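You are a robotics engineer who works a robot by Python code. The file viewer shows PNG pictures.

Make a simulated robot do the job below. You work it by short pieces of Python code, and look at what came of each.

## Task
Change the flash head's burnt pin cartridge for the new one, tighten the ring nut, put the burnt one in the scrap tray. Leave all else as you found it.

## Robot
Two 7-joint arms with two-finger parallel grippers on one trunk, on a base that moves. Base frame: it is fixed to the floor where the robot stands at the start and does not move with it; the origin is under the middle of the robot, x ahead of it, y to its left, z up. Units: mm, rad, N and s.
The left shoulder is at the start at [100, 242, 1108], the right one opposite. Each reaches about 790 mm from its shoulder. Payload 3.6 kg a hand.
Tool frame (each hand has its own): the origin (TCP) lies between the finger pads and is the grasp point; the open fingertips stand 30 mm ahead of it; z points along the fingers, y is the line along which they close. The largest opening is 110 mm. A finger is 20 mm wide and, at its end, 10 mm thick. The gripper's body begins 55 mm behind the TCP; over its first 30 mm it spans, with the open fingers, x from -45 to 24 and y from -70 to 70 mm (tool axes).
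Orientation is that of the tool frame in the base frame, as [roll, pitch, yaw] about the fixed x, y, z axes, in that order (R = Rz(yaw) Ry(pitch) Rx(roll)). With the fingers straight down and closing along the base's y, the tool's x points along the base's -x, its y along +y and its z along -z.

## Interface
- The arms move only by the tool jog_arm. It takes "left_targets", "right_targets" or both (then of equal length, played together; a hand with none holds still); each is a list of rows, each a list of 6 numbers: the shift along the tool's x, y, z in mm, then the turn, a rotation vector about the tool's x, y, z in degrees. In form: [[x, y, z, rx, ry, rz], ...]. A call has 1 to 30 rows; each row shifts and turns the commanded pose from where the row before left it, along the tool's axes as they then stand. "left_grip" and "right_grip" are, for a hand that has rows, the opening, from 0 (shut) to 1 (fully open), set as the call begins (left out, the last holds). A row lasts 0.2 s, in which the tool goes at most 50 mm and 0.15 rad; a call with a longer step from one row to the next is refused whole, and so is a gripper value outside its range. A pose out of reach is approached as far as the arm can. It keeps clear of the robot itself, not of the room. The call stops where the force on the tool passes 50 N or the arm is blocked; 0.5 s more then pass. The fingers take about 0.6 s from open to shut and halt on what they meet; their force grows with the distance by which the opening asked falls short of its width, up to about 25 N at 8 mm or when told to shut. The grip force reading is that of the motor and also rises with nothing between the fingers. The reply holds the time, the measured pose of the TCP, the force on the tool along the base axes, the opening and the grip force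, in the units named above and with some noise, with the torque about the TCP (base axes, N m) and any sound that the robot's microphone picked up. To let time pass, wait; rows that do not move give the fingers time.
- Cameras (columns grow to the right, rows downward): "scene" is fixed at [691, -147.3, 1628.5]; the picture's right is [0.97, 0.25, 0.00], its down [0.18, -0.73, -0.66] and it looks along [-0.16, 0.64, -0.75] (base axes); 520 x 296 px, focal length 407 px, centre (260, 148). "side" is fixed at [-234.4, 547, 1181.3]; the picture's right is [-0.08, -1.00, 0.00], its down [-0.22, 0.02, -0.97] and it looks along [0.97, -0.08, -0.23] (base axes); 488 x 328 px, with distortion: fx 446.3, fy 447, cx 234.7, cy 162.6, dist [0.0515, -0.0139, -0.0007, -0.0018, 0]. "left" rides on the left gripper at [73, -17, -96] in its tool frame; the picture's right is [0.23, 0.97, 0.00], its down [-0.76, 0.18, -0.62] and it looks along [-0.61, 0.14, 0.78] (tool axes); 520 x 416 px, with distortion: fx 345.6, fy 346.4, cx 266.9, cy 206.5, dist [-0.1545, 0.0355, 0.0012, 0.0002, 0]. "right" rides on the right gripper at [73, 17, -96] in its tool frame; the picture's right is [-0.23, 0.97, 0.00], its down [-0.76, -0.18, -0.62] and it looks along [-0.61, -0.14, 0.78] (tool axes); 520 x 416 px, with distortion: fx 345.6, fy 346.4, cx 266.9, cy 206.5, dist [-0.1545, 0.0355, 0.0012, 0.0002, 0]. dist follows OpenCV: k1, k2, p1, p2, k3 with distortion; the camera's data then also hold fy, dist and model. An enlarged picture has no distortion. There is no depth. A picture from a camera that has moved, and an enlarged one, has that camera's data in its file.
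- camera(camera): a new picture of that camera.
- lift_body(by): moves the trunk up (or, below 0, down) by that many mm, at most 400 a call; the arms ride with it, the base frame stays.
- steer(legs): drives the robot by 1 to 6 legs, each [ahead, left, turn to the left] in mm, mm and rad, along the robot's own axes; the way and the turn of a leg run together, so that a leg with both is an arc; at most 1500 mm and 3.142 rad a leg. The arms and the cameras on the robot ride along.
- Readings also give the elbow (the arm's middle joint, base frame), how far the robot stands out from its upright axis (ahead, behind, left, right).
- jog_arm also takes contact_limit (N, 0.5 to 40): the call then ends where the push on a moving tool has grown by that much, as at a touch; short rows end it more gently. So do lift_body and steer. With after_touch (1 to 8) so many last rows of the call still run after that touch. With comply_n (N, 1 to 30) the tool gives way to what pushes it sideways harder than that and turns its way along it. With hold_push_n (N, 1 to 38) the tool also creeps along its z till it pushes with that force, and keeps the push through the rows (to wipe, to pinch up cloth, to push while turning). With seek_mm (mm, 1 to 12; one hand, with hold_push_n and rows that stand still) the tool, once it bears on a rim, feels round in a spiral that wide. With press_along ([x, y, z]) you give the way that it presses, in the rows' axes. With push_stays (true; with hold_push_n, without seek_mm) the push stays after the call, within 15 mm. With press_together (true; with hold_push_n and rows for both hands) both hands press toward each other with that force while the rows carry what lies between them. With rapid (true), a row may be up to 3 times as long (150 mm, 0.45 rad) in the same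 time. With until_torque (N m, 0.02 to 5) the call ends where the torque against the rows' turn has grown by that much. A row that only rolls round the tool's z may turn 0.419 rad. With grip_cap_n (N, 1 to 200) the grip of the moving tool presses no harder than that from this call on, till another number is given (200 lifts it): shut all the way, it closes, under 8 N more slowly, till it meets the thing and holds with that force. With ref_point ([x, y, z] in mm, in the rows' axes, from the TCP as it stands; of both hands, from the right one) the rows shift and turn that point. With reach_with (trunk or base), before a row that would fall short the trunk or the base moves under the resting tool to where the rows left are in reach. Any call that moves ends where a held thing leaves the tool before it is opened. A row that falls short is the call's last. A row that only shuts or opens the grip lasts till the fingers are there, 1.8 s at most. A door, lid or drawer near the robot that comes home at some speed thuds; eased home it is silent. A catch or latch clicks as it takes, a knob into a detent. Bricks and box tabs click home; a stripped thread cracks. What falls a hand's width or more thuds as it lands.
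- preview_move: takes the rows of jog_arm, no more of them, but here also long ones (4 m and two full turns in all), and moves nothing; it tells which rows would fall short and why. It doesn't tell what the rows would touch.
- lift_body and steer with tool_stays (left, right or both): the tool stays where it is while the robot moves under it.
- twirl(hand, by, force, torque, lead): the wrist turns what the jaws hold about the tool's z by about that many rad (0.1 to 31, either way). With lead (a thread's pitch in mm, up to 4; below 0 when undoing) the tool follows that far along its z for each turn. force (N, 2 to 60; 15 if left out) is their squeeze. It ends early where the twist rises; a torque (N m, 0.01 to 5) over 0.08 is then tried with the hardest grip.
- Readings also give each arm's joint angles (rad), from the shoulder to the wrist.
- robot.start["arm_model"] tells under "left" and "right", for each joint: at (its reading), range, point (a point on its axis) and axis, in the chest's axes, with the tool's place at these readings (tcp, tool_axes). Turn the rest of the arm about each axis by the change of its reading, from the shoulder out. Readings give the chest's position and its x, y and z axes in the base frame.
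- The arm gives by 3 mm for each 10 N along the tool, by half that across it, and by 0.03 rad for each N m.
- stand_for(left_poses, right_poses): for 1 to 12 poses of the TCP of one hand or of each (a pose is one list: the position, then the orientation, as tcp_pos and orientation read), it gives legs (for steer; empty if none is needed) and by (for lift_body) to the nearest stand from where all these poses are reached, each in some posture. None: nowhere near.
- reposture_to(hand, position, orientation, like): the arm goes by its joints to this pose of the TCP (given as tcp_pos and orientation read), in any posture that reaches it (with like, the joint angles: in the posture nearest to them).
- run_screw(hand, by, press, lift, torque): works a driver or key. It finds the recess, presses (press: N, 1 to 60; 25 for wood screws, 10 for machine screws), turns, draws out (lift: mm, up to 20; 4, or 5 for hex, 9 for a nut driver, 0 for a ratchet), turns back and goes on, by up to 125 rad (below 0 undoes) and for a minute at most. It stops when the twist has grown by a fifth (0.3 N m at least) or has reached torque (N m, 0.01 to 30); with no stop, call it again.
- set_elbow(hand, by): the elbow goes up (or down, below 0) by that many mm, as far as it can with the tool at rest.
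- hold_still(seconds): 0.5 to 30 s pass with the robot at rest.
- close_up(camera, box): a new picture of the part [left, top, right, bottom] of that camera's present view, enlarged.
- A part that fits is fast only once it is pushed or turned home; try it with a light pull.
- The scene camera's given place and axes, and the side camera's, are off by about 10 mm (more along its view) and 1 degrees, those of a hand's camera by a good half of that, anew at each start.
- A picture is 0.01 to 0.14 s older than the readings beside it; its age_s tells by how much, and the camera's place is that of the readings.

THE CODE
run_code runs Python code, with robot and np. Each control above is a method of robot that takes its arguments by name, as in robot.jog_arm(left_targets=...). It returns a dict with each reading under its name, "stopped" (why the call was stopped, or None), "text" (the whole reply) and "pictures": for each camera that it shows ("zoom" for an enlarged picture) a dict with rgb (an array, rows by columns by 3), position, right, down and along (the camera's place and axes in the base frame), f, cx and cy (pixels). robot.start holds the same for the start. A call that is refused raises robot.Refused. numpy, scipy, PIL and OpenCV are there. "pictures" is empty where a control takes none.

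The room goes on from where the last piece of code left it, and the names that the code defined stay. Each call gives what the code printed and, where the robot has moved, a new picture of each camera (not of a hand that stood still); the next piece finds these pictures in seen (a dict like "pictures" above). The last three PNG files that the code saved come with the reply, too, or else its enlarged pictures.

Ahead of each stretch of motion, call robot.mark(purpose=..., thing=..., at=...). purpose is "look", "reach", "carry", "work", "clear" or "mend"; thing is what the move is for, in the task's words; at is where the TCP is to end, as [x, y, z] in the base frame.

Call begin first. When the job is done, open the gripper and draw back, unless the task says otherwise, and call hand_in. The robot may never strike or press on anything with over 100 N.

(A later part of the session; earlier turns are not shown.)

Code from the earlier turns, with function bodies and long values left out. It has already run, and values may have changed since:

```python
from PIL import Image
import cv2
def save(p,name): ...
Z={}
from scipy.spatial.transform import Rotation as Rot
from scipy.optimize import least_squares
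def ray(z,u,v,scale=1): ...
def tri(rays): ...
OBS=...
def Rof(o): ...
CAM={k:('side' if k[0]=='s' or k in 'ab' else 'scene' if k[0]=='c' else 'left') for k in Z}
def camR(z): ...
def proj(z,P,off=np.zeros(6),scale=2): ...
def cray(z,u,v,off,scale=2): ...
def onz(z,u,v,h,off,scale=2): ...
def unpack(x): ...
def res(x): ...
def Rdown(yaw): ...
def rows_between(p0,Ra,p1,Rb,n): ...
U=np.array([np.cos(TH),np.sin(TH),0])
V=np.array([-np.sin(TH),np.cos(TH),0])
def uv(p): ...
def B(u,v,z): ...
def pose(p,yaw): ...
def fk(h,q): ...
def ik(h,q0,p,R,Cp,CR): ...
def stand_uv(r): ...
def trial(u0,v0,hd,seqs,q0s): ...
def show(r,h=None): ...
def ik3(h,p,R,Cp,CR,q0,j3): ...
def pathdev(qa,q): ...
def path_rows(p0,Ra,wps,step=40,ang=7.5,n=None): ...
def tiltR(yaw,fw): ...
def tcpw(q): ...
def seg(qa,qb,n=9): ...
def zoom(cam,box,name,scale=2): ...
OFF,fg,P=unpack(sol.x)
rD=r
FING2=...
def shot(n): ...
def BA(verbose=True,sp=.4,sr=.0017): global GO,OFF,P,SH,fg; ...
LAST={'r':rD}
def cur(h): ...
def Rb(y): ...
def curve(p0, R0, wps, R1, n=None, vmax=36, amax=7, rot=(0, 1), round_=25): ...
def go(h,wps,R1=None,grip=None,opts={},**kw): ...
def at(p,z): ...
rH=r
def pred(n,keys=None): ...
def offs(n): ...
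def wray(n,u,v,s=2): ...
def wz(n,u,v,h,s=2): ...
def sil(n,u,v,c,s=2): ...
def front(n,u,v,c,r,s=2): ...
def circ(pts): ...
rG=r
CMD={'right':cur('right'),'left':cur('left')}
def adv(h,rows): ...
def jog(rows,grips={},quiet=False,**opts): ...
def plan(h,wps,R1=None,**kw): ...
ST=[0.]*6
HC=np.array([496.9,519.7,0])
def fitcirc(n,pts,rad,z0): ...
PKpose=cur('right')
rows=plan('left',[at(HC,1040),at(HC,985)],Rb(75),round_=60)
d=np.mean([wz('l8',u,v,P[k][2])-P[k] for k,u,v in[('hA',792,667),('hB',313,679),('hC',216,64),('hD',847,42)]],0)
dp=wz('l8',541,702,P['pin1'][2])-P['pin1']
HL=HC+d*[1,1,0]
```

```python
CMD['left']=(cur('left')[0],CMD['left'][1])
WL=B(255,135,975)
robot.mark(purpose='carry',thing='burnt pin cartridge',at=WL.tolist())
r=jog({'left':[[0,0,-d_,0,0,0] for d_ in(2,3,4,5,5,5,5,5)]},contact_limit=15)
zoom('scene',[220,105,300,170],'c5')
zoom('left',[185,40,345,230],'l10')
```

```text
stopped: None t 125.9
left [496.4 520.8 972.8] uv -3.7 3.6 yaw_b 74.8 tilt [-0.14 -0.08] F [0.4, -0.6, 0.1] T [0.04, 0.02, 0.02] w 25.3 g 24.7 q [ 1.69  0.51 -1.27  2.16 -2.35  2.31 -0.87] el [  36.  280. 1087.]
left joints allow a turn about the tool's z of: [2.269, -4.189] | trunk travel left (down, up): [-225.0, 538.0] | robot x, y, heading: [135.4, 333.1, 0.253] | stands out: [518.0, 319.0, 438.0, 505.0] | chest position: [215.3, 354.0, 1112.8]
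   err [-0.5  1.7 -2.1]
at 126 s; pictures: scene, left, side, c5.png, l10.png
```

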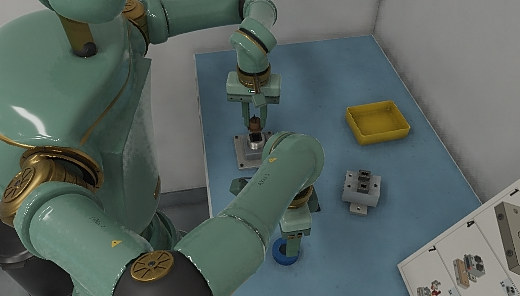

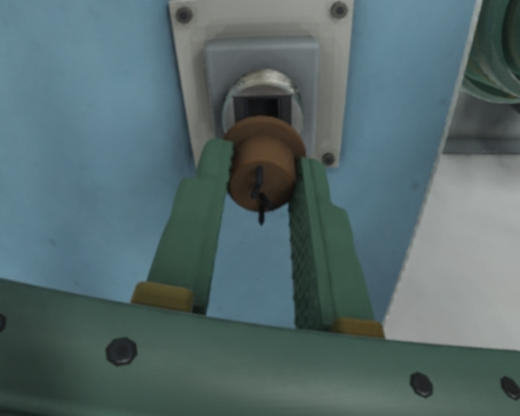

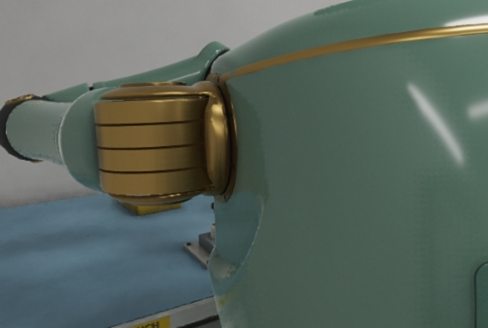

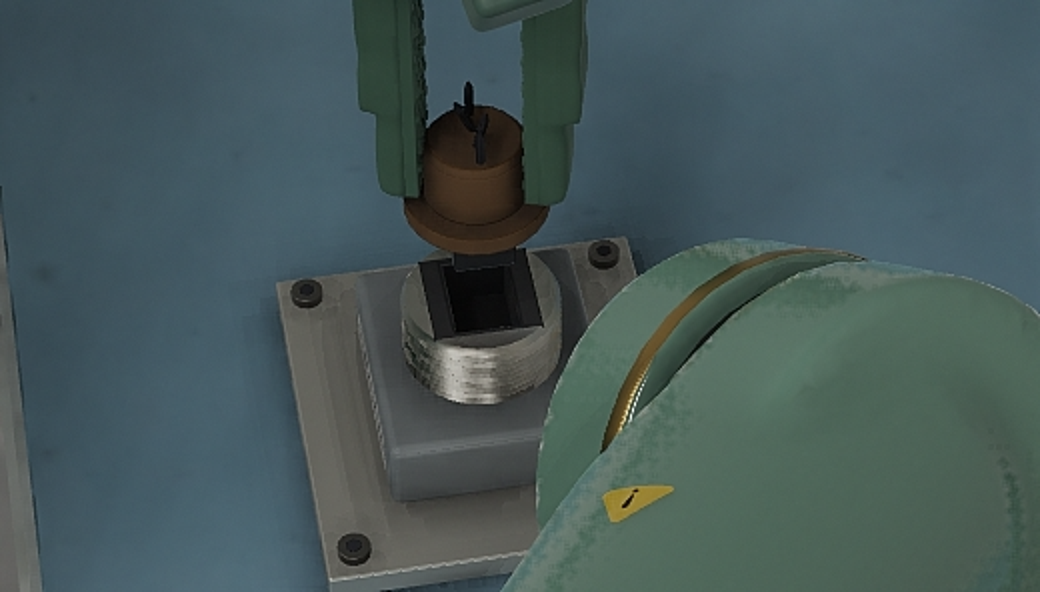

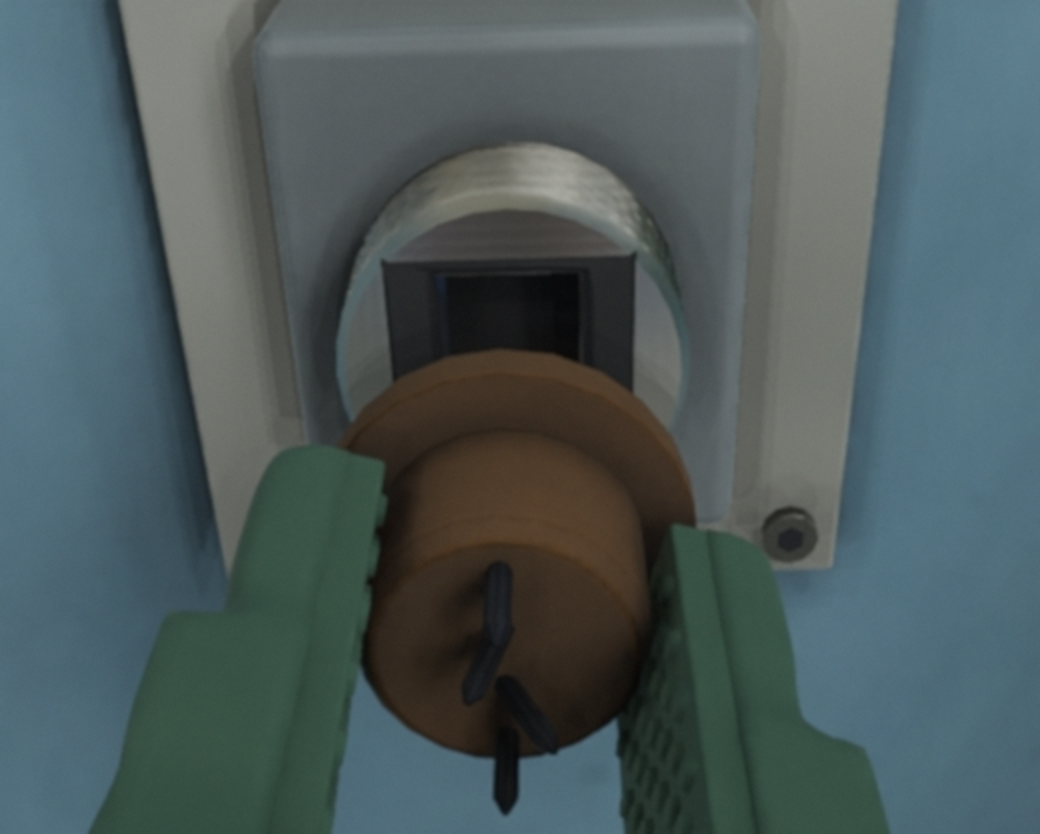

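```python
p0=CMD['left'][0]
rows=plan('left',[at(p0+20*U+10*V,992),WL],Rb(75),round_=20)
print(len(rows),robot.preview_move(left_targets=rows)['text'])
r=jog({'left':rows})
zoom('scene',[228,118,288,165],'c6')
N=(P['np1']+P['np4'])/2
robot.mark(purpose='reach',thing='new pin cartridge',at=at(N,911).tolist())
r=jog({'right':plan('right',[at(N,952)],Rb(0),vmax=30)},{'right':48/110})
zoom('right',[170,0,390,200],'r15');pred('r15')
zoom('right',[225,80,335,190],'r16');pred('r16')
```

```text
11 every row is in reach
stopped: None t 128.6
left [677.2 747.5 971.1] uv 255.3 134.0 yaw_b 74.68 tilt [-0.14 -0.08] F [0.2, 0.6, -0.7] T [-0.02, -0.01, 0.0] w 25.3 g 25.4 q [ 1.86  0.61 -1.49  1.19 -2.28  2.1  -1.8 ] el [  26.  309. 1128.]
left joints allow a turn about the tool's z of: [1.222, -5.061] | trunk travel left (down, up): [-225.0, 538.0] | robot x, y, heading: [135.4, 333.1, 0.253] | stands out: [684.0, 319.0, 465.0, 505.0] | chest position: [216.8, 353.2, 1111.5]
   err [ 0.7 -0.7 -3.9]
stopped: None t 130.1
right [553.8 370.6 952.9] uv -14.3 -156.8 yaw_b -0.26 tilt [ 0.19 -0.14] F [0.5, 0.2, 0.3] T [0.02, 0.02, 0.0] w 48.2 g 0.0 q [ 2.24  0.41 -1.93  2.06 -1.71  1.48 -2.22] el [-103. -419. 1224.]
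right joints allow a turn about the tool's z of: [5.76, -0.698] | trunk travel left (down, up): [-225.0, 538.0] | robot x, y, heading: [135.4, 333.1, 0.253] | stands out: [684.0, 319.0, 466.0, 407.0] | chest position: [216.5, 353.4, 1111.5]
   err [-0.7  0.3  0.9]
r15 kA [660. 192.]
r15 kD [208. 305.]
r15 np1 [468. 560.]
r15 np4 [500. 687.]
r16 np1 [428. 383.]
r16 np4 [489. 626.]
at 130 s; pictures: scene, right, left, side, c6.png, r15.png, r16.png
```

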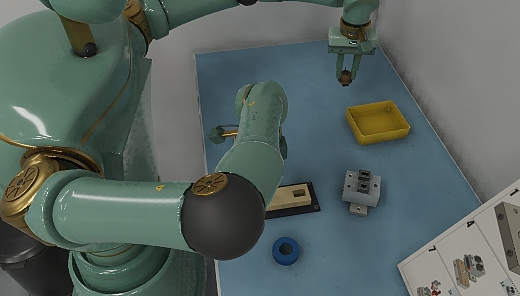

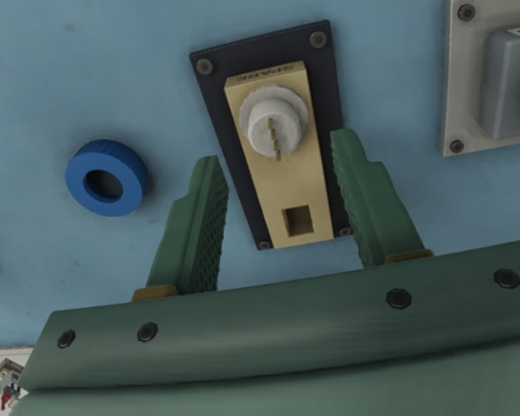

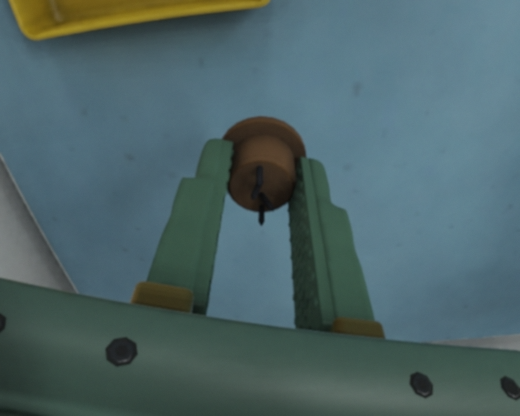

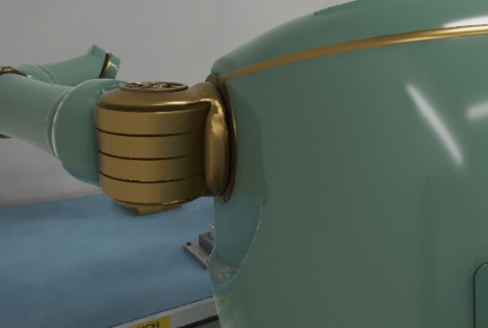

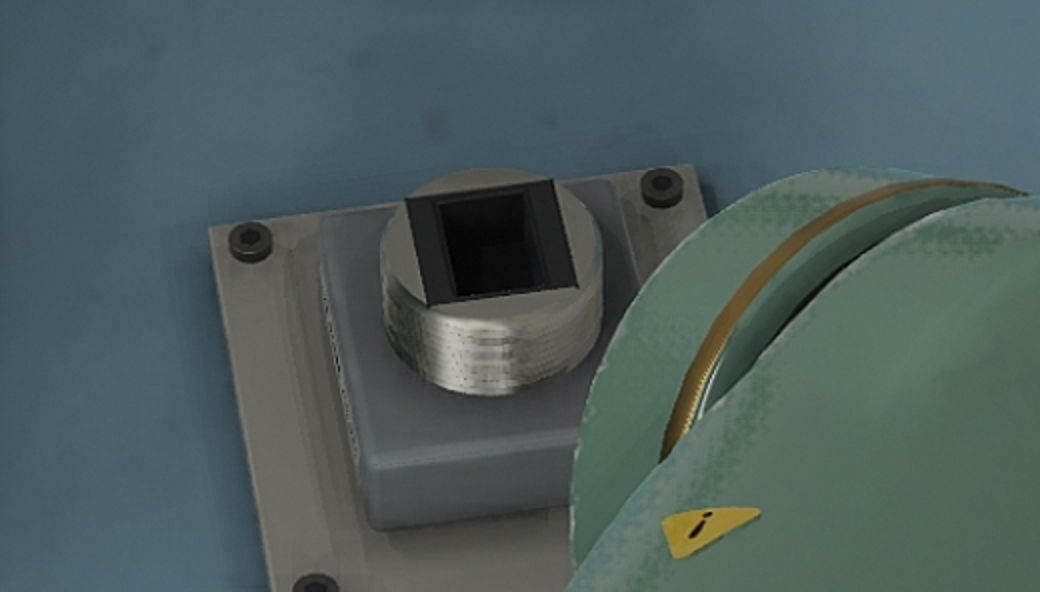

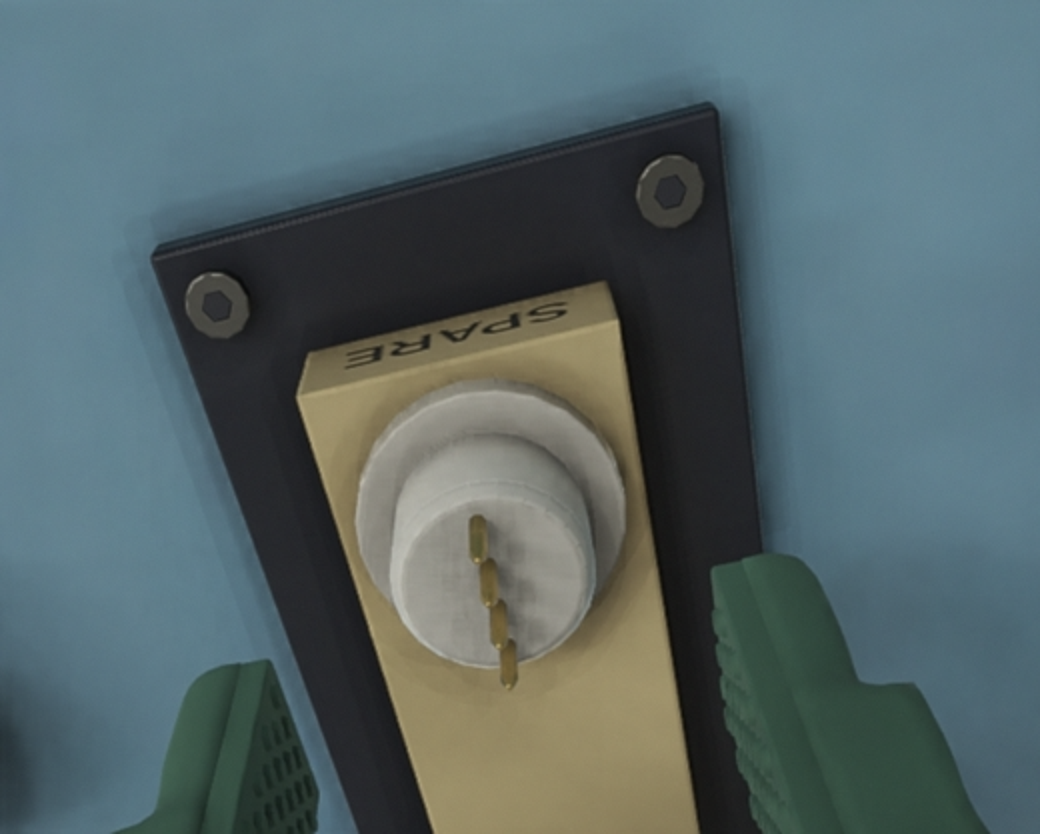

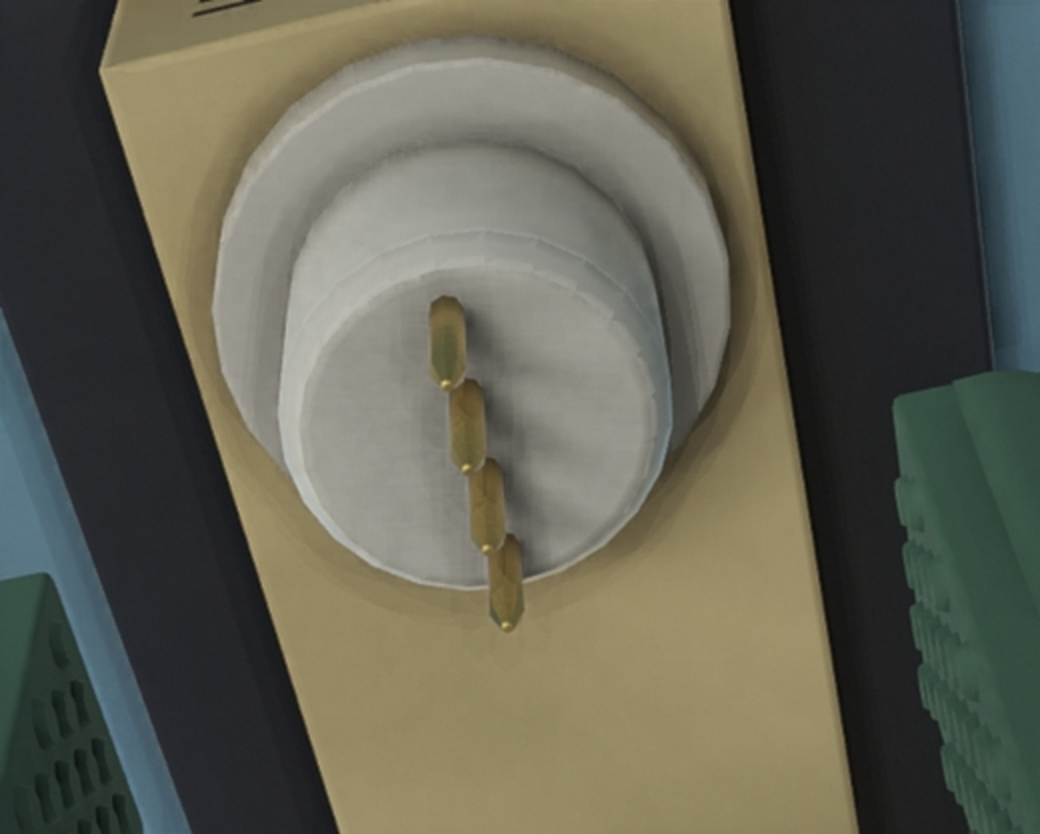

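```python
for n,rr in[('r1',rD),('r6',rH),('r9',rG),('r15',LAST['r'])]:
    R=Rof(rr['right_orientation']);print((R.T@(Z[n]['position']-rr['right_tcp_pos'])).round(2),(R.T@Z[n]['along']).round(4),(R.T@Z[n]['right']).round(4))
ms=[(Rof(rr['right_orientation']).T@(Z[n]['position']-rr['right_tcp_pos']),Rof(rr['right_orientation']).T@camR(Z[n])) for n,rr in[('r1',rD),('r6',rH),('r9',rG),('r15',LAST['r'])]]
MP=np.mean([m[0] for m in ms],0);MR=Rot.from_matrix([m[1] for m in ms]).mean().as_matrix()
def tz_(n):
    z=dict(Z[n]);z['position']=MP;z['right'],z['down'],z['along']=MR.T;return z
def tool_pt(n,u,v,zt): return onz(tz_(n),u,v,zt,OFF['right'])
def pnp(n,obs):
    # pose of the right tool in the base frame from known points, with the reading as a weak prior
    Rc=camR(Z[n]);R0_=Rc@MR.T;p0=Z[n]['position']-R0_@MP
    def f(x):
        R=R0_@Rot.from_rotvec(x[3:]).as_matrix();X=np.array([(P[k]-p0-x[:3])@R for k,_,_ in obs])
        return np.r_[((proj(tz_(n),X,OFF['right'])-[(u,v) for _,u,v in obs])/1.5).ravel(),x[:3]/1.0,x[3:]/.002]
    s=least_squares(f,np.zeros(6),x_scale=[1,1,1,.01,.01,.01]);print('pnp',n,s.x[:3].round(2),np.degrees(s.x[3:]).round(2),'cost',round(s.cost,1))
    return p0+s.x[:3],R0_@Rot.from_rotvec(s.x[3:]).as_matrix()
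pt,Rt=pnp('r15',[('kA',669,191),('kD',217,305),('np1',478,561),('np4',509,688)])
a=tool_pt('r16',446,386,pt[2]-N[2]);b=tool_pt('r16',506,628,pt[2]-N[2]);print(pt,a,b,(a+b)/2,np.linalg.norm(a-b),np.degrees(np.arctan2(*(a-b)[[1,0]])))
print('vs cmd',pt-CMD['right'][0],'vs read',pt-cur('right')[0])
```

```text
[ 73.64  16.32 -96.64] [-0.6087 -0.142   0.7807] [-2.270e-01  9.739e-01  1.000e-04]
[ 72.15  16.82 -96.62] [-0.6077 -0.1404  0.7816] [-0.2272  0.9738 -0.0017]
[ 72.15  15.98 -96.55] [-0.6077 -0.1413  0.7815] [-0.2263  0.9741 -0.    ]
[ 71.83  18.11 -95.01] [-0.6063 -0.1448  0.7819] [-0.2284  0.9736  0.0031]
pnp r15 [ 0.23 -1.11 -0.14] [ 0.03 -0.01  0.01] cost 1.1
[554.04965606 370.56283169 951.50370034] [ 8.61334137 -0.2047558  43.78921135] [-9.37024318 -0.13249567 43.78921135] [-0.37845091 -0.16862573 43.78921135] 17.983729722682263 -0.23021983352306227
vs cmd [-0.43687249  0.23057868 -0.49629966] vs read [ 0.24965606 -0.03716831 -1.39629966]
at 130 s; pictures: none, as the robot has not moved
```

```python
MP=np.array([72.7,16.9,-96.2])
def tool_of(n):
    R=camR(Z[n])@MR.T;return Z[n]['position']-R@MP,R
FING2=[f for f in FING2 if CAM[f[0]]!='right']
for n,u,v,ab,w in[('r3',607,185,(1,-1),110.1),('r3',759,480,(-1,-1),110.1),('r4',298,205,(1,1),110.1),('r4',288,538,(-1,1),110.1),('r9',274,587,(1,-1),75),('r9',323,697,(-1,-1),75),('r9',857,466,(1,1),75),('r15',269,659,(1,-1),48.1),('r15',711,569,(1,1),48.1)]:
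    FING2.append((n,u,v,ab,*tool_of(n),w))
for k,o in[('kA',('r15',669,191)),('kD',('r15',217,305)),('np1',('r16',446,386)),('np4',('r16',506,628))]: OBS[k].append(o+(2,))
Hc=BA(False,sp=.7,sr=.0017);N=(P['np1']+P['np4'])/2
for n,u,v,(a,b),T,R,w in FING2:
    if CAM[n]=='right': print(n,(proj(Z[n],T+R@np.array([a*fg[0],b*(fg[1]+w/2),fg[2]]),OFF['right'])[0]-[u,v]).round(1))
pt,Rt=pnp('r15',[('kA',669,191),('kD',217,305),('np1',478,561),('np4',509,688)])
a=tool_pt('r16',446,386,pt[2]-N[2]);b=tool_pt('r16',506,628,pt[2]-N[2]);print(pt,(a+b)/2,np.linalg.norm(a-b),np.degrees(np.arctan2(*(a-b)[[1,0]])))
print('vs cmd',pt-CMD['right'][0],'vs read',pt-cur('right')[0])
```

```text
cost 37.6 n 190 fg [ 9.65  0.9  29.93] g [-0.775 -0.386 -0.003]
scene [-1.9  0.2 33.1] [ 0.66 -0.73  0.08] sd [3.4 3.2 2.6]
side [-6.2 -0.1 -2.5] [-0.13 -0.05  0.59] sd [1.2 1.  1.8]
left [ 3.3 -5.6  5.1] [-0.36 -0.16 -0.42] sd [0.4 0.4 0.7]
right [-5.6 -1.1 -8. ] [-0.22  0.45  0.07] sd [0.5 0.4 0.7]
left [ 138.9  563.  1218.8] [ 0.  -0.1 -0.4] [-0.02 -0.    0.02]
left [ 569.8  276.2 1145.3] [-0.3  0.5 -0.7] [-0.03 -0.03  0.  ]
right [ 475.1  510.6 1184.1] [ 0.1 -0.5  0.5] [0.03 0.04 0.  ]
right [ 477.4  592.3 1024.9] [ 0.  -0.   0.2] [-0.03  0.    0.01]
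right [ 480.6  357.6 1047.7] [-0.1 -0.2  0.1] [-0.   -0.01 -0.  ]
right [ 481.   593.6 1080.2] [-0.   0.1 -0.4] [-0.    0.    0.03]
right [ 481.9  591.2 1021.5] [ 0.  -0.2  0.4] [ 0.02  0.   -0.01]
head [496.2  519.87 860.8 ] sd [0.43 0.45 0.7 ] spare [554.01 370.52 907.91]
hA hB 84.1 24.78; hD hC 84.1 24.75; hD hA 93.9 114.78; kA kB 143.8 24.72; kD kC 143.8 24.69; pk1 pk2 26.4 23.92; pk4 pk1 18.9 114.17; np1 np4 18.0 24.62; 
r3 [-0.8  2.1]
r3 [-1.3 -1.6]
r4 [ 0.7 -1.3]
r4 [1.2 0.9]
r9 [0.3 0.1]
r9 [0.1 2.7]
r9 [-1.1  0.3]
r15 [1.2 0.2]
r15 [-0.8 -1.2]
pnp r15 [-0.02 -0.17 -0.12] [0.   0.   0.01] cost 0.1
[554.07263329 371.52782342 951.52937742] [ 0.43133145 -0.67857374 43.61465389] 17.990974202657625 -0.2689445986331469
vs cmd [-0.41389526  1.19557041 -0.47062258] vs read [ 0.27263329  0.92782342 -1.37062258]
at 130 s; pictures: none, as the robot has not moved
```

```python
HC=at(Hc,0)
p,R=CMD['right']
r=jog({'right':plan('right',[p+R@np.array([.4,-.68,40.8])],vmax=18)})
zoom('right',[160,10,400,230],'r17');pred('r17',['kA','kD','np1','np4'])
zoom('right',[210,110,345,245],'r18');pred('r18',['np1','np4'])
```

```text
stopped: None t 131.2
right [555.4 370.4 911.1] uv -12.9 -157.7 yaw_b -0.26 tilt [ 0.14 -0.04] F [-1.1, 0.6, 0.6] T [0.01, -0.01, 0.0] w 48.2 g 0.1 q [ 2.16  0.39 -1.99  2.07 -1.78  1.4  -2.15] el [ -94. -418. 1206.]
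right joints allow a turn about the tool's z of: [5.76, -0.873] | trunk travel left (down, up): [-225.0, 538.0] | robot x, y, heading: [135.4, 333.1, 0.253] | stands out: [684.0, 319.0, 465.0, 404.0] | chest position: [213.4, 352.9, 1113.5]
   err [ 1.   0.9 -0.1]
r17 kA [709. 213.]
r17 kD [204. 334.]
r17 np1 [497. 651.]
r17 np4 [531. 780.]
r18 np1 [503. 428.]
r18 np4 [561. 651.]
at 131 s; pictures: scene, right, side, r17.png, r18.png
```

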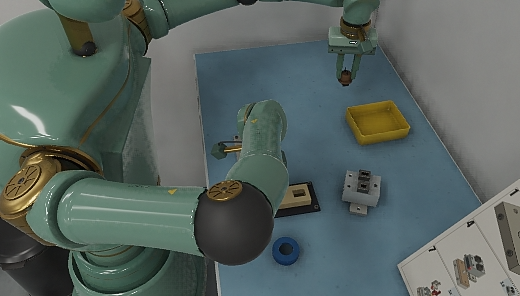

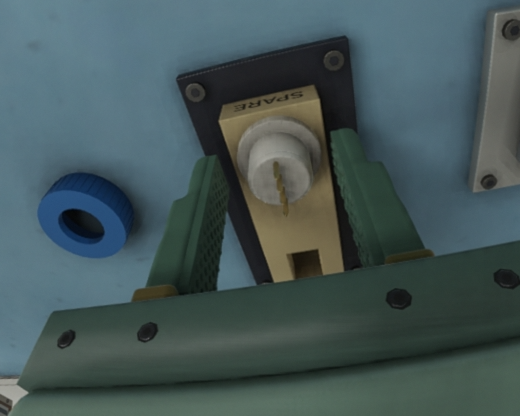

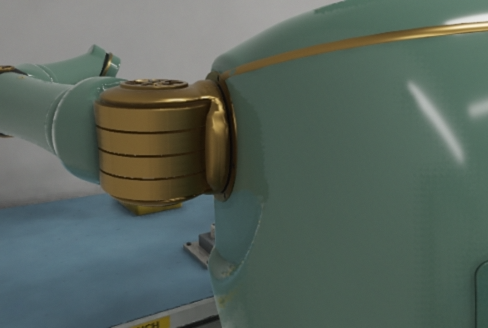

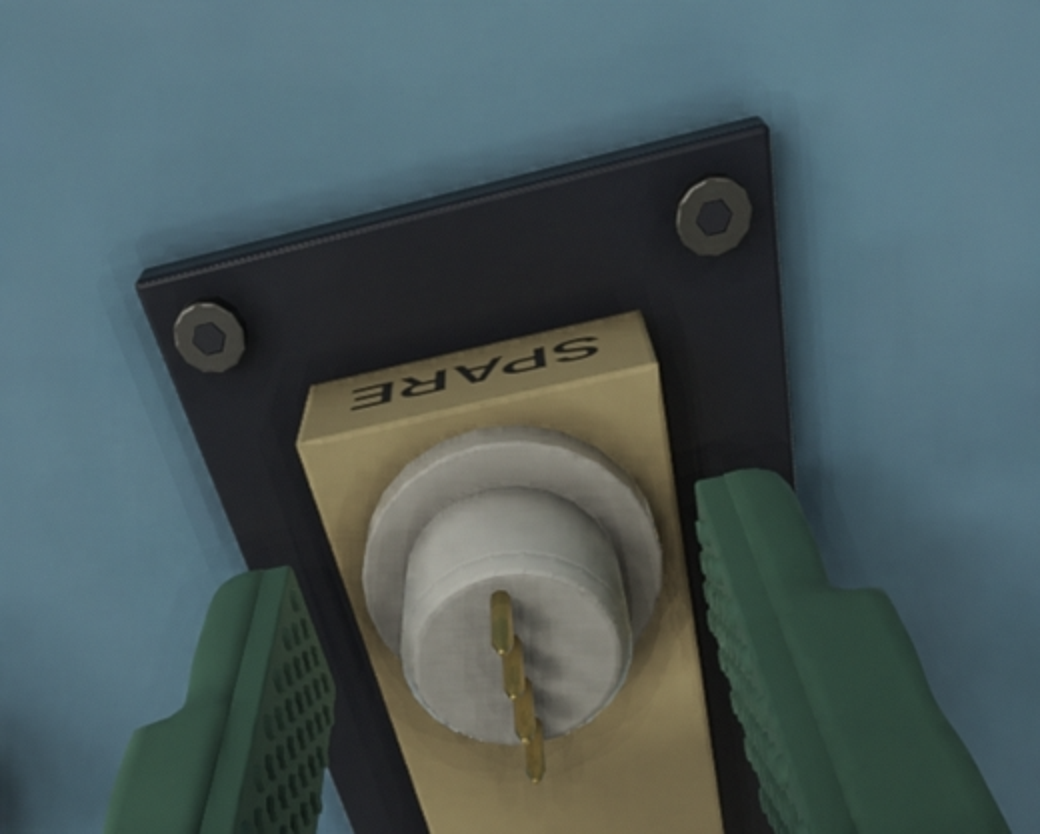

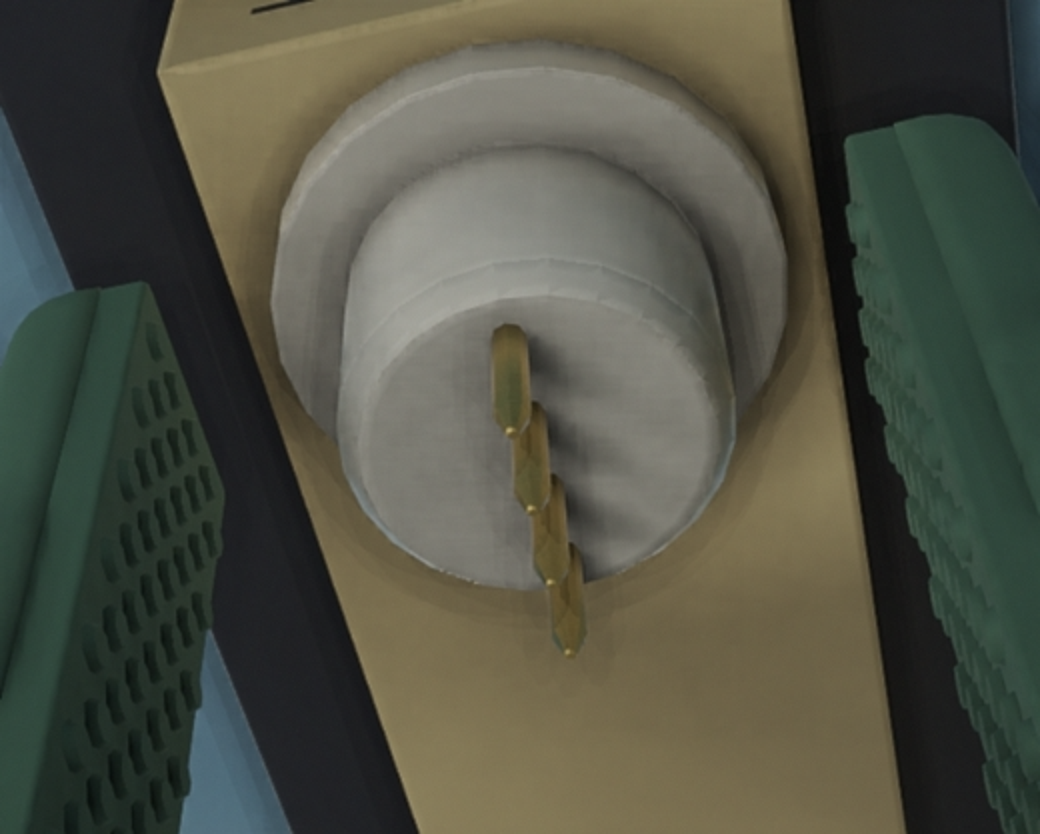

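```python
pt,Rt=pnp('r17',[('kA',714,216),('kD',209,338),('np1',502,653),('np4',536,781)])
a=tool_pt('r18',512,433,pt[2]-N[2]);b=tool_pt('r18',570,654,pt[2]-N[2]);m=(a+b)/2;print(pt,m,np.linalg.norm(a-b),np.degrees(np.arctan2(*(a-b)[[1,0]])))
if np.abs(m[:2]).max()<1.5 and 909.3<pt[2]<914:
    r=jog({'right':[[float(m[0]),float(m[1]),0,0,0,0]]+[ST]*3},{'right':0})
    zoom('right',[210,110,345,245],'r19')
    robot.mark(purpose='carry',thing='new pin cartridge',at=at(HC,937).tolist())
    r=jog({'right':[[0,0,-d_,0,0,0] for d_ in(2,3,4,5,5,5)]},contact_limit=15)
    zoom('right',[210,110,345,245],'r20')
```

```text
pnp r17 [-0.27 -0.66  0.23] [0.02 0.02 0.01] cost 1.0
[554.49552257 369.7096946  911.00695508] [0.0199465  0.92487963 3.09223154] 17.93240515931244 -0.2945115623542476
stopped: None t 132.3
right [554.  371.2 910.3] uv -13.9 -156.4 yaw_b -0.26 tilt [ 0.04 -0.08] F [-0.3, -0.4, 0.3] T [0.0, -0.02, -0.02] w 25.8 g 25.3 q [ 2.16  0.39 -1.99  2.07 -1.78  1.4  -2.15] el [ -91. -415. 1205.]
right joints allow a turn about the tool's z of: [5.76, -0.873] | trunk travel left (down, up): [-225.0, 538.0] | robot x, y, heading: [135.4, 333.1, 0.253] | stands out: [684.0, 319.0, 465.0, 403.0] | chest position: [213.9, 353.0, 1113.2]
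   err [-0.   0.8 -0.9]
stopped: None t 133.9
right [554.8 370.6 935.8] uv -13.4 -157.2 yaw_b -0.26 tilt [ 0.14 -0.04] F [-0.6, 0.2, 0.3] T [0.01, 0.02, 0.03] w 25.8 g 25.1 q [ 2.21  0.4  -1.96  2.06 -1.74  1.44 -2.19] el [ -98. -414. 1220.]
right joints allow a turn about the tool's z of: [5.76, -0.698] | trunk travel left (down, up): [-225.0, 538.0] | robot x, y, heading: [135.4, 333.1, 0.253] | stands out: [684.0, 319.0, 465.0, 405.0] | chest position: [213.9, 353.0, 1113.2]
   err [0.8 0.2 0.6]
at 134 s; pictures: scene, right, side, r19.png, r20.png
```

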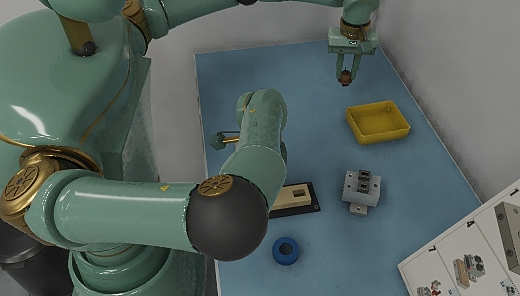

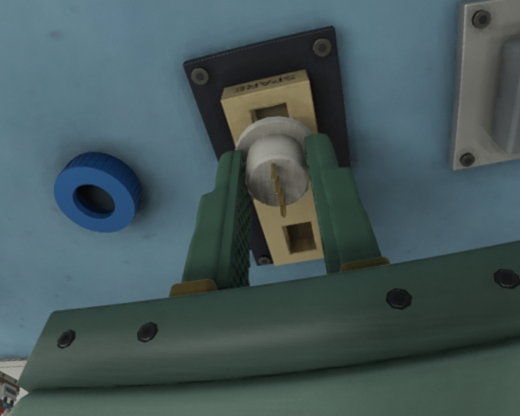

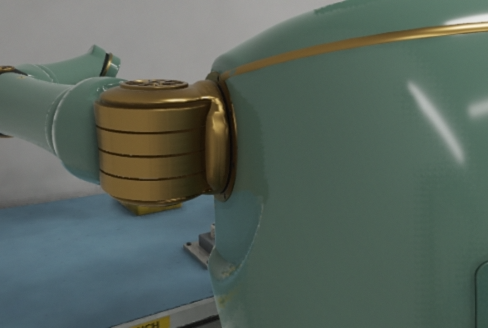

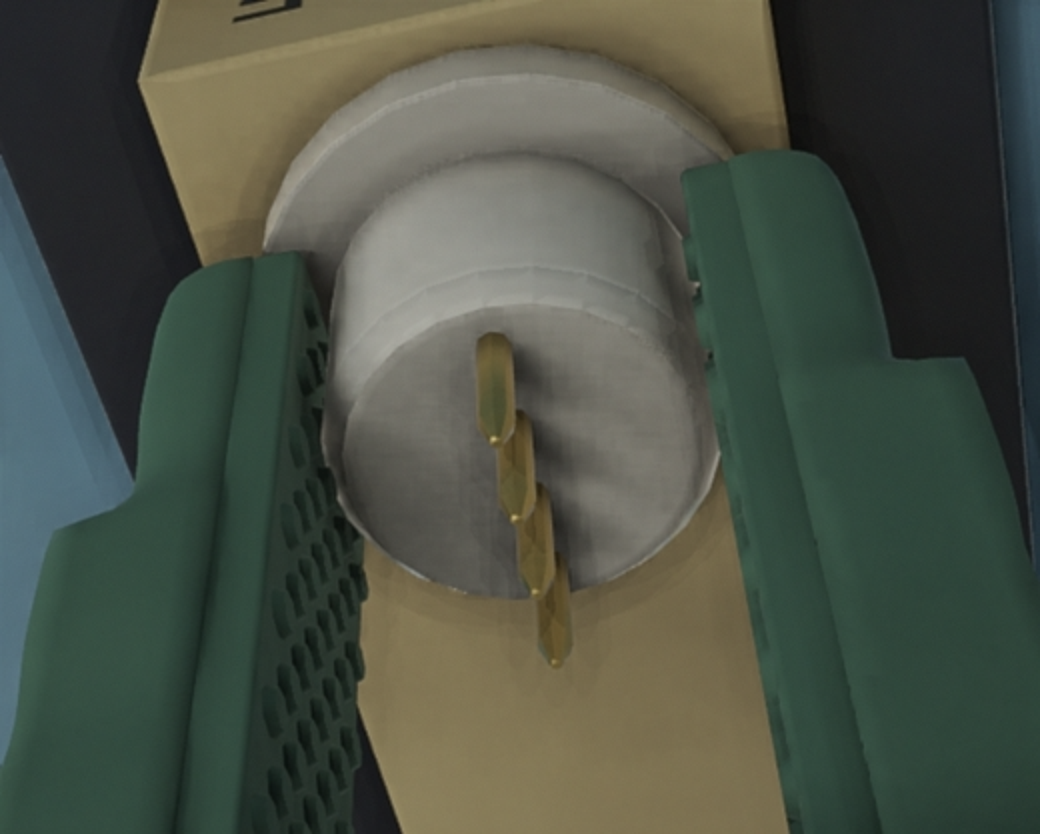

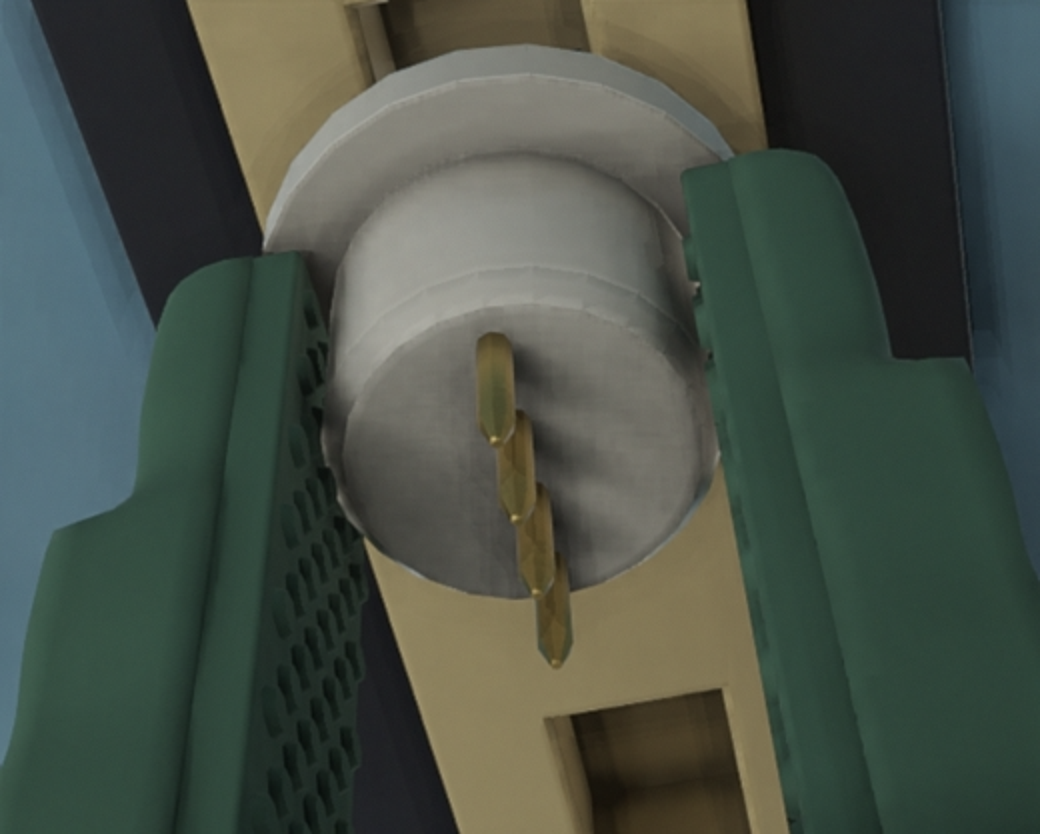

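```python
def enh(n,box,name,g=.45,k=4):
    a=np.asarray(Z[n]['rgb']).astype(float)[box[1]//2:box[3]//2,box[0]//2:box[2]//2]/255
    a=cv2.GaussianBlur(a,(0,0),.6);a=np.clip(a*2.2,0,1)**g
    Image.fromarray((a*255).astype(np.uint8)).resize((a.shape[1]*k,a.shape[0]*k),Image.BICUBIC).save(name+'.png')
zoom('scene',[320,58,372,98],'c7')
enh('c7',(300,0,750,592),'e1',k=3);enh('c6',(370,150,620,330),'e2',k=8);enh('l10',(340,200,700,420),'e3',k=5)
a=tool_pt('r20',495,441,2.7);b=tool_pt('r20',556,665,2.7);CT=(a+b)/2;print(CT,np.linalg.norm(a-b),np.degrees(np.arctan2(*(a-b)[[1,0]])))
for u,v in[(405,199),(553,180),(579,288),(428,305),(437,201),(527,193),(546,288),(455,298)]:
    q=wz('c6',u,v,900.3)-HC;print(round(q@U,1),round(q@V,1))
```

```text
[-0.20840231 -0.1236833   2.7       ] 18.24781541423643 -0.4272858610186408
-15.1 13.7
13.6 13.5
13.5 -15.4
-15.2 -14.5
-9.2 12.0
8.1 11.0
7.4 -14.3
-9.9 -13.7
at 134 s; pictures: e1.png, e2.png, e3.png
```

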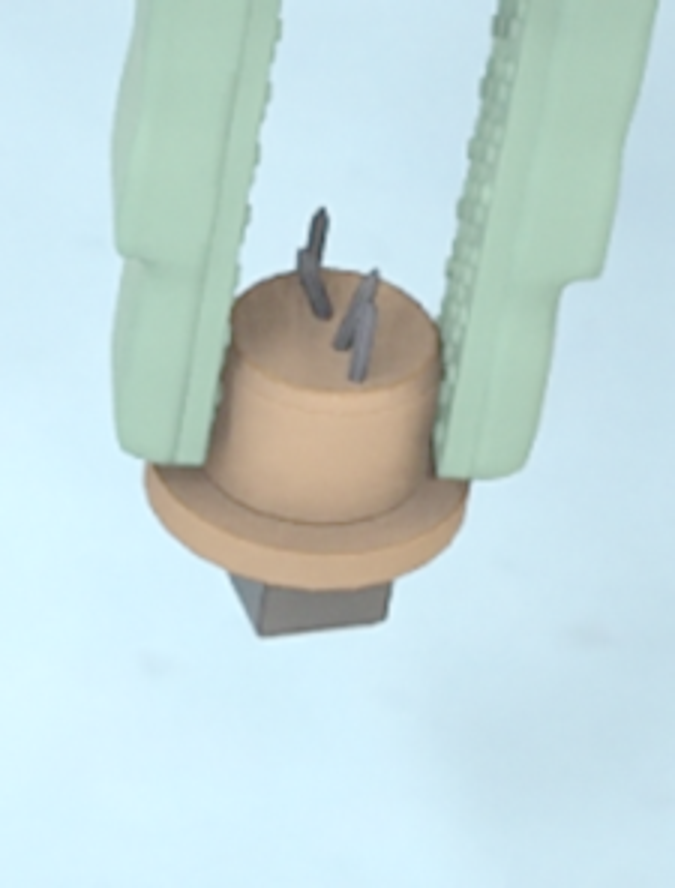

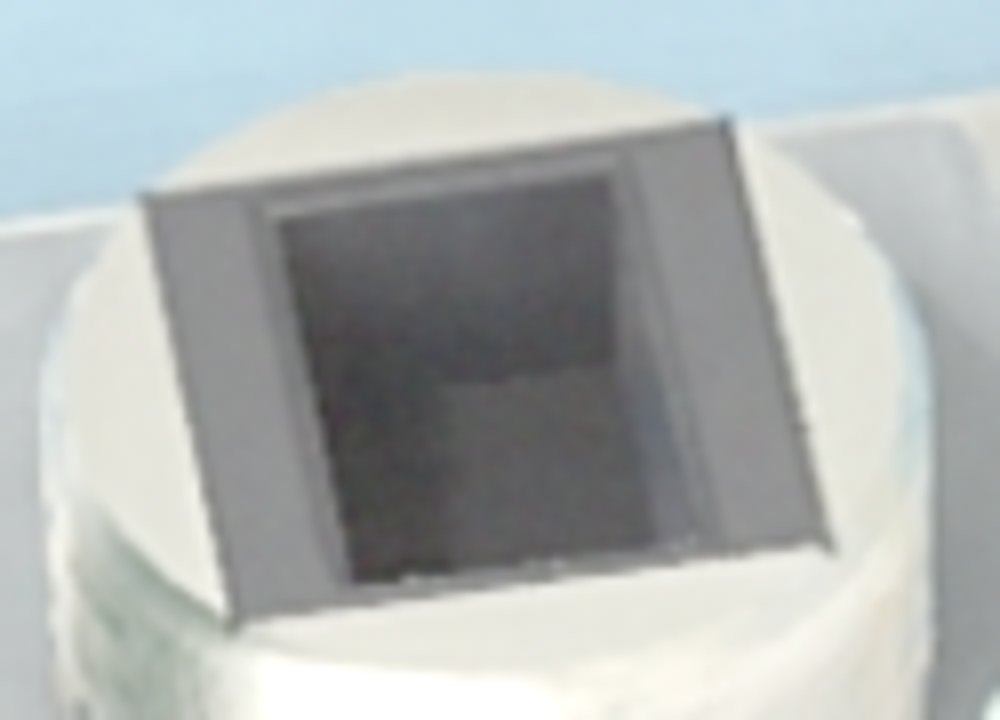

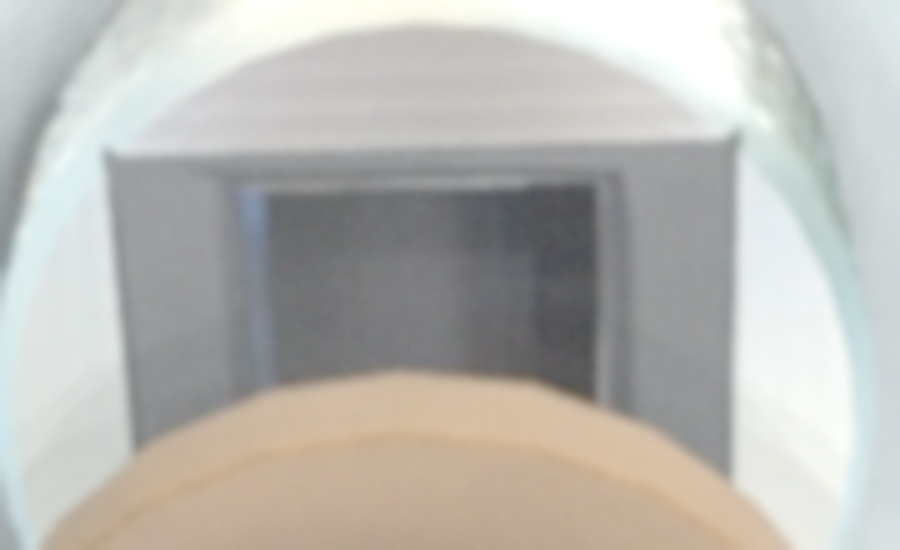

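```python
Rins=Rb(-90.37);Pins=HC-Rins@np.array([CT[0],CT[1],0])
p0=CMD['right'][0]
rows=plan('right',[at(p0,978),at(Pins,978),at(Pins,962)],Rins,rot=(.05,.95),round_=25)
print(len(rows),robot.preview_move(right_targets=rows)['text'])
r=jog({'right':rows+[ST]})
zoom('right',[160,0,385,215],'r21');pred('r21',['hA','hB','hC','hD'])
zoom('right',[210,75,345,235],'r22')
```

```text
19 every row is in reach
stopped: None t 138.1
right [497.  521.6 961. ] uv -2.8 4.1 yaw_b -90.39 tilt [-0.03  0.3 ] F [0.1, -0.1, 0.0] T [-0.04, -0.03, 0.0] w 25.8 g 25.3 q [ 2.16 -0.07 -1.78  1.67 -1.68  1.56 -0.55] el [ -60. -275. 1215.]
right joints allow a turn about the tool's z of: [4.014, -2.443] | trunk travel left (down, up): [-225.0, 538.0] | robot x, y, heading: [135.4, 333.1, 0.253] | stands out: [684.0, 319.0, 465.0, 298.0] | chest position: [213.8, 353.1, 1113.2]
   err [ 0.8  1.5 -1. ]
r21 hA [170. 198.]
r21 hB [734.  46.]
r21 hC [792. 619.]
r21 hD [359. 707.]
at 138 s; pictures: scene, right, side, r21.png, r22.png
```

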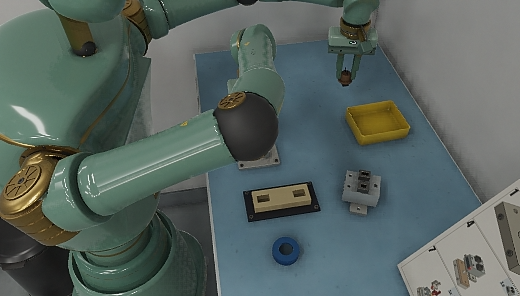

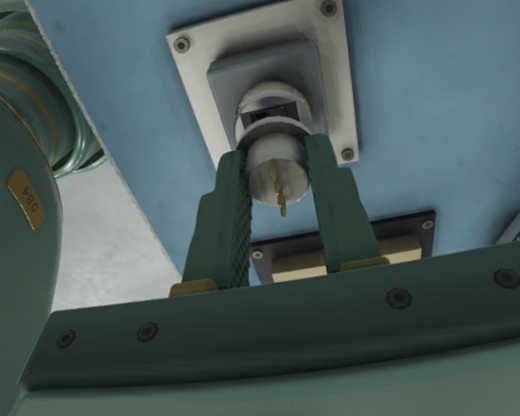

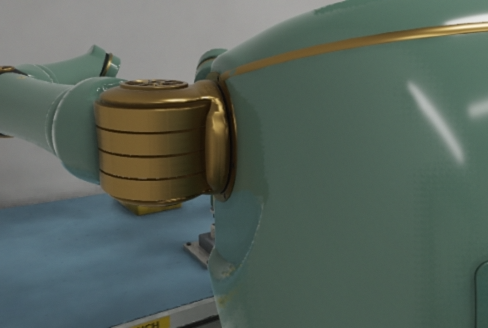

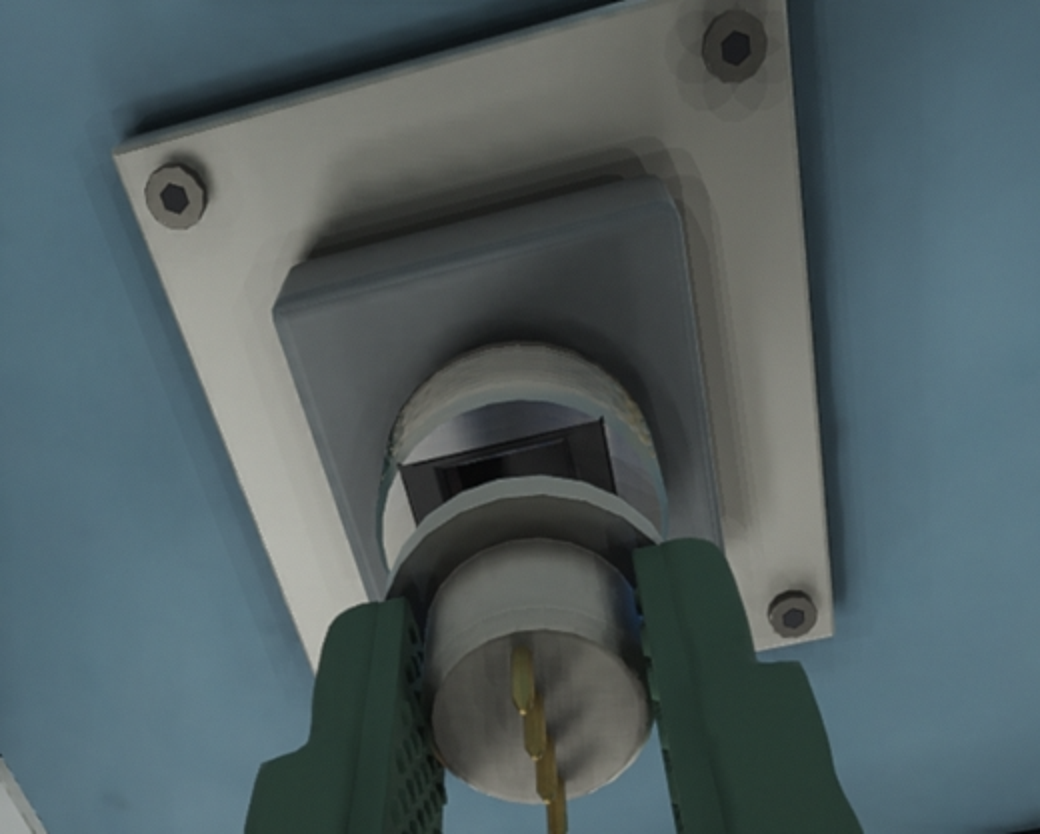

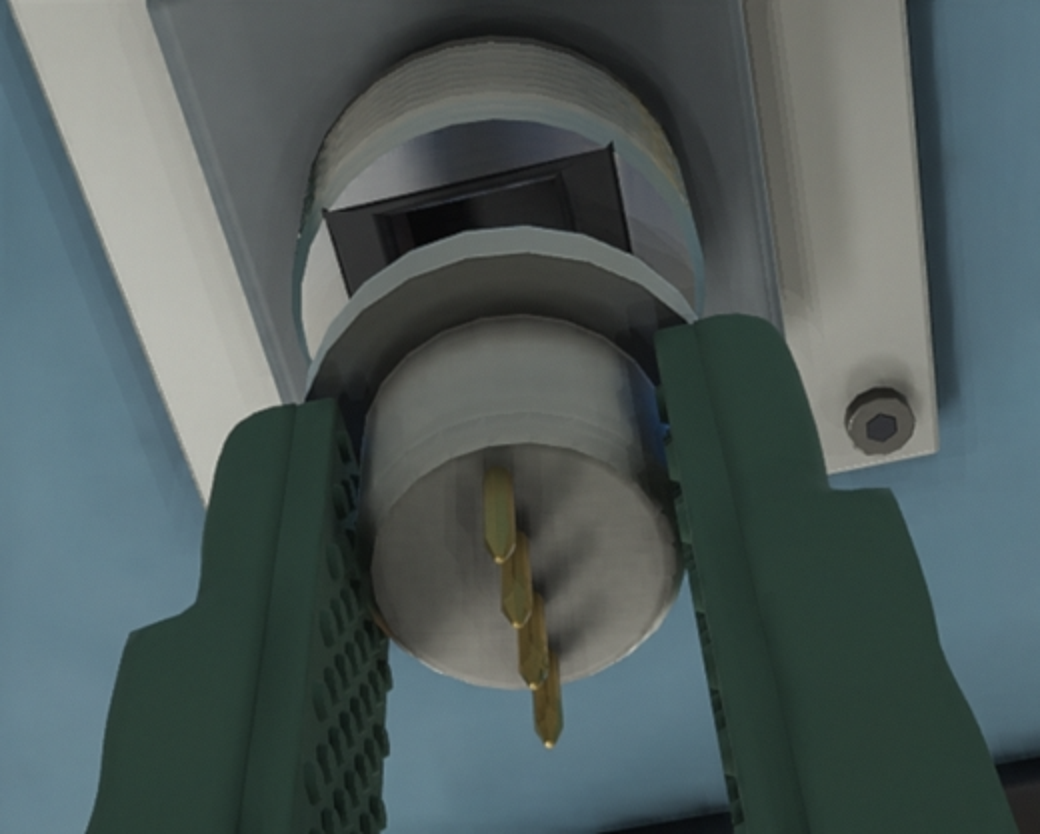

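```python
pt,Rt=pnp('r21',[('hA',174,198),('hB',736,48),('hC',793,618)])
print(pt,'yaw_b',np.degrees(np.arctan2(-Rt[1,0],-Rt[0,0]))-24.7,'tilt',np.degrees(Rt[:2,2]))
a=tool_pt('r22',499,560,2.7);b=tool_pt('r22',549,745,2.7);print('cart',(a+b)/2,np.degrees(np.arctan2(*(a-b)[[1,0]])))
hT=Rt.T@(at(HC,900.3)-pt);print('socket in tool',hT)
c1=tool_pt('r22',325,210,hT[2]);c2=tool_pt('r22',613,144,hT[2]);print('corners',c1,c2,(c1+c2)/2,np.linalg.norm(c1-c2),np.degrees(np.arctan2(-(c2-c1)[0],(c2-c1)[1])))
c1=tool_pt('r22',372,216,hT[2]);c2=tool_pt('r22',566,170,hT[2]);print('mouth',c1,c2,(c1+c2)/2)
```

```text
pnp r21 [-0.39  0.14  0.67] [ 0.01  0.   -0.04] cost 0.5
[496.76110055 521.206552   960.87679901] yaw_b -90.32238417498345 tilt [-0.07808925  0.21840916]
cart [-0.34382923 -0.14403275  2.7       ] -0.3337813096647225
socket in tool [-1.22662512 -1.08243017 60.57198702]
corners [ 13.50909188 -15.15990961  60.57198702] [13.68423171 13.26256648 60.57198702] [13.5966618  -0.94867157 60.57198702] 28.42301569710754 -0.3530531907089493
mouth [ 11.88090169 -10.86755694  60.57198702] [12.17639662  8.4313671  60.57198702] [12.02864915 -1.21809492 60.57198702]
at 138 s; pictures: none, as the robot has not moved
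```

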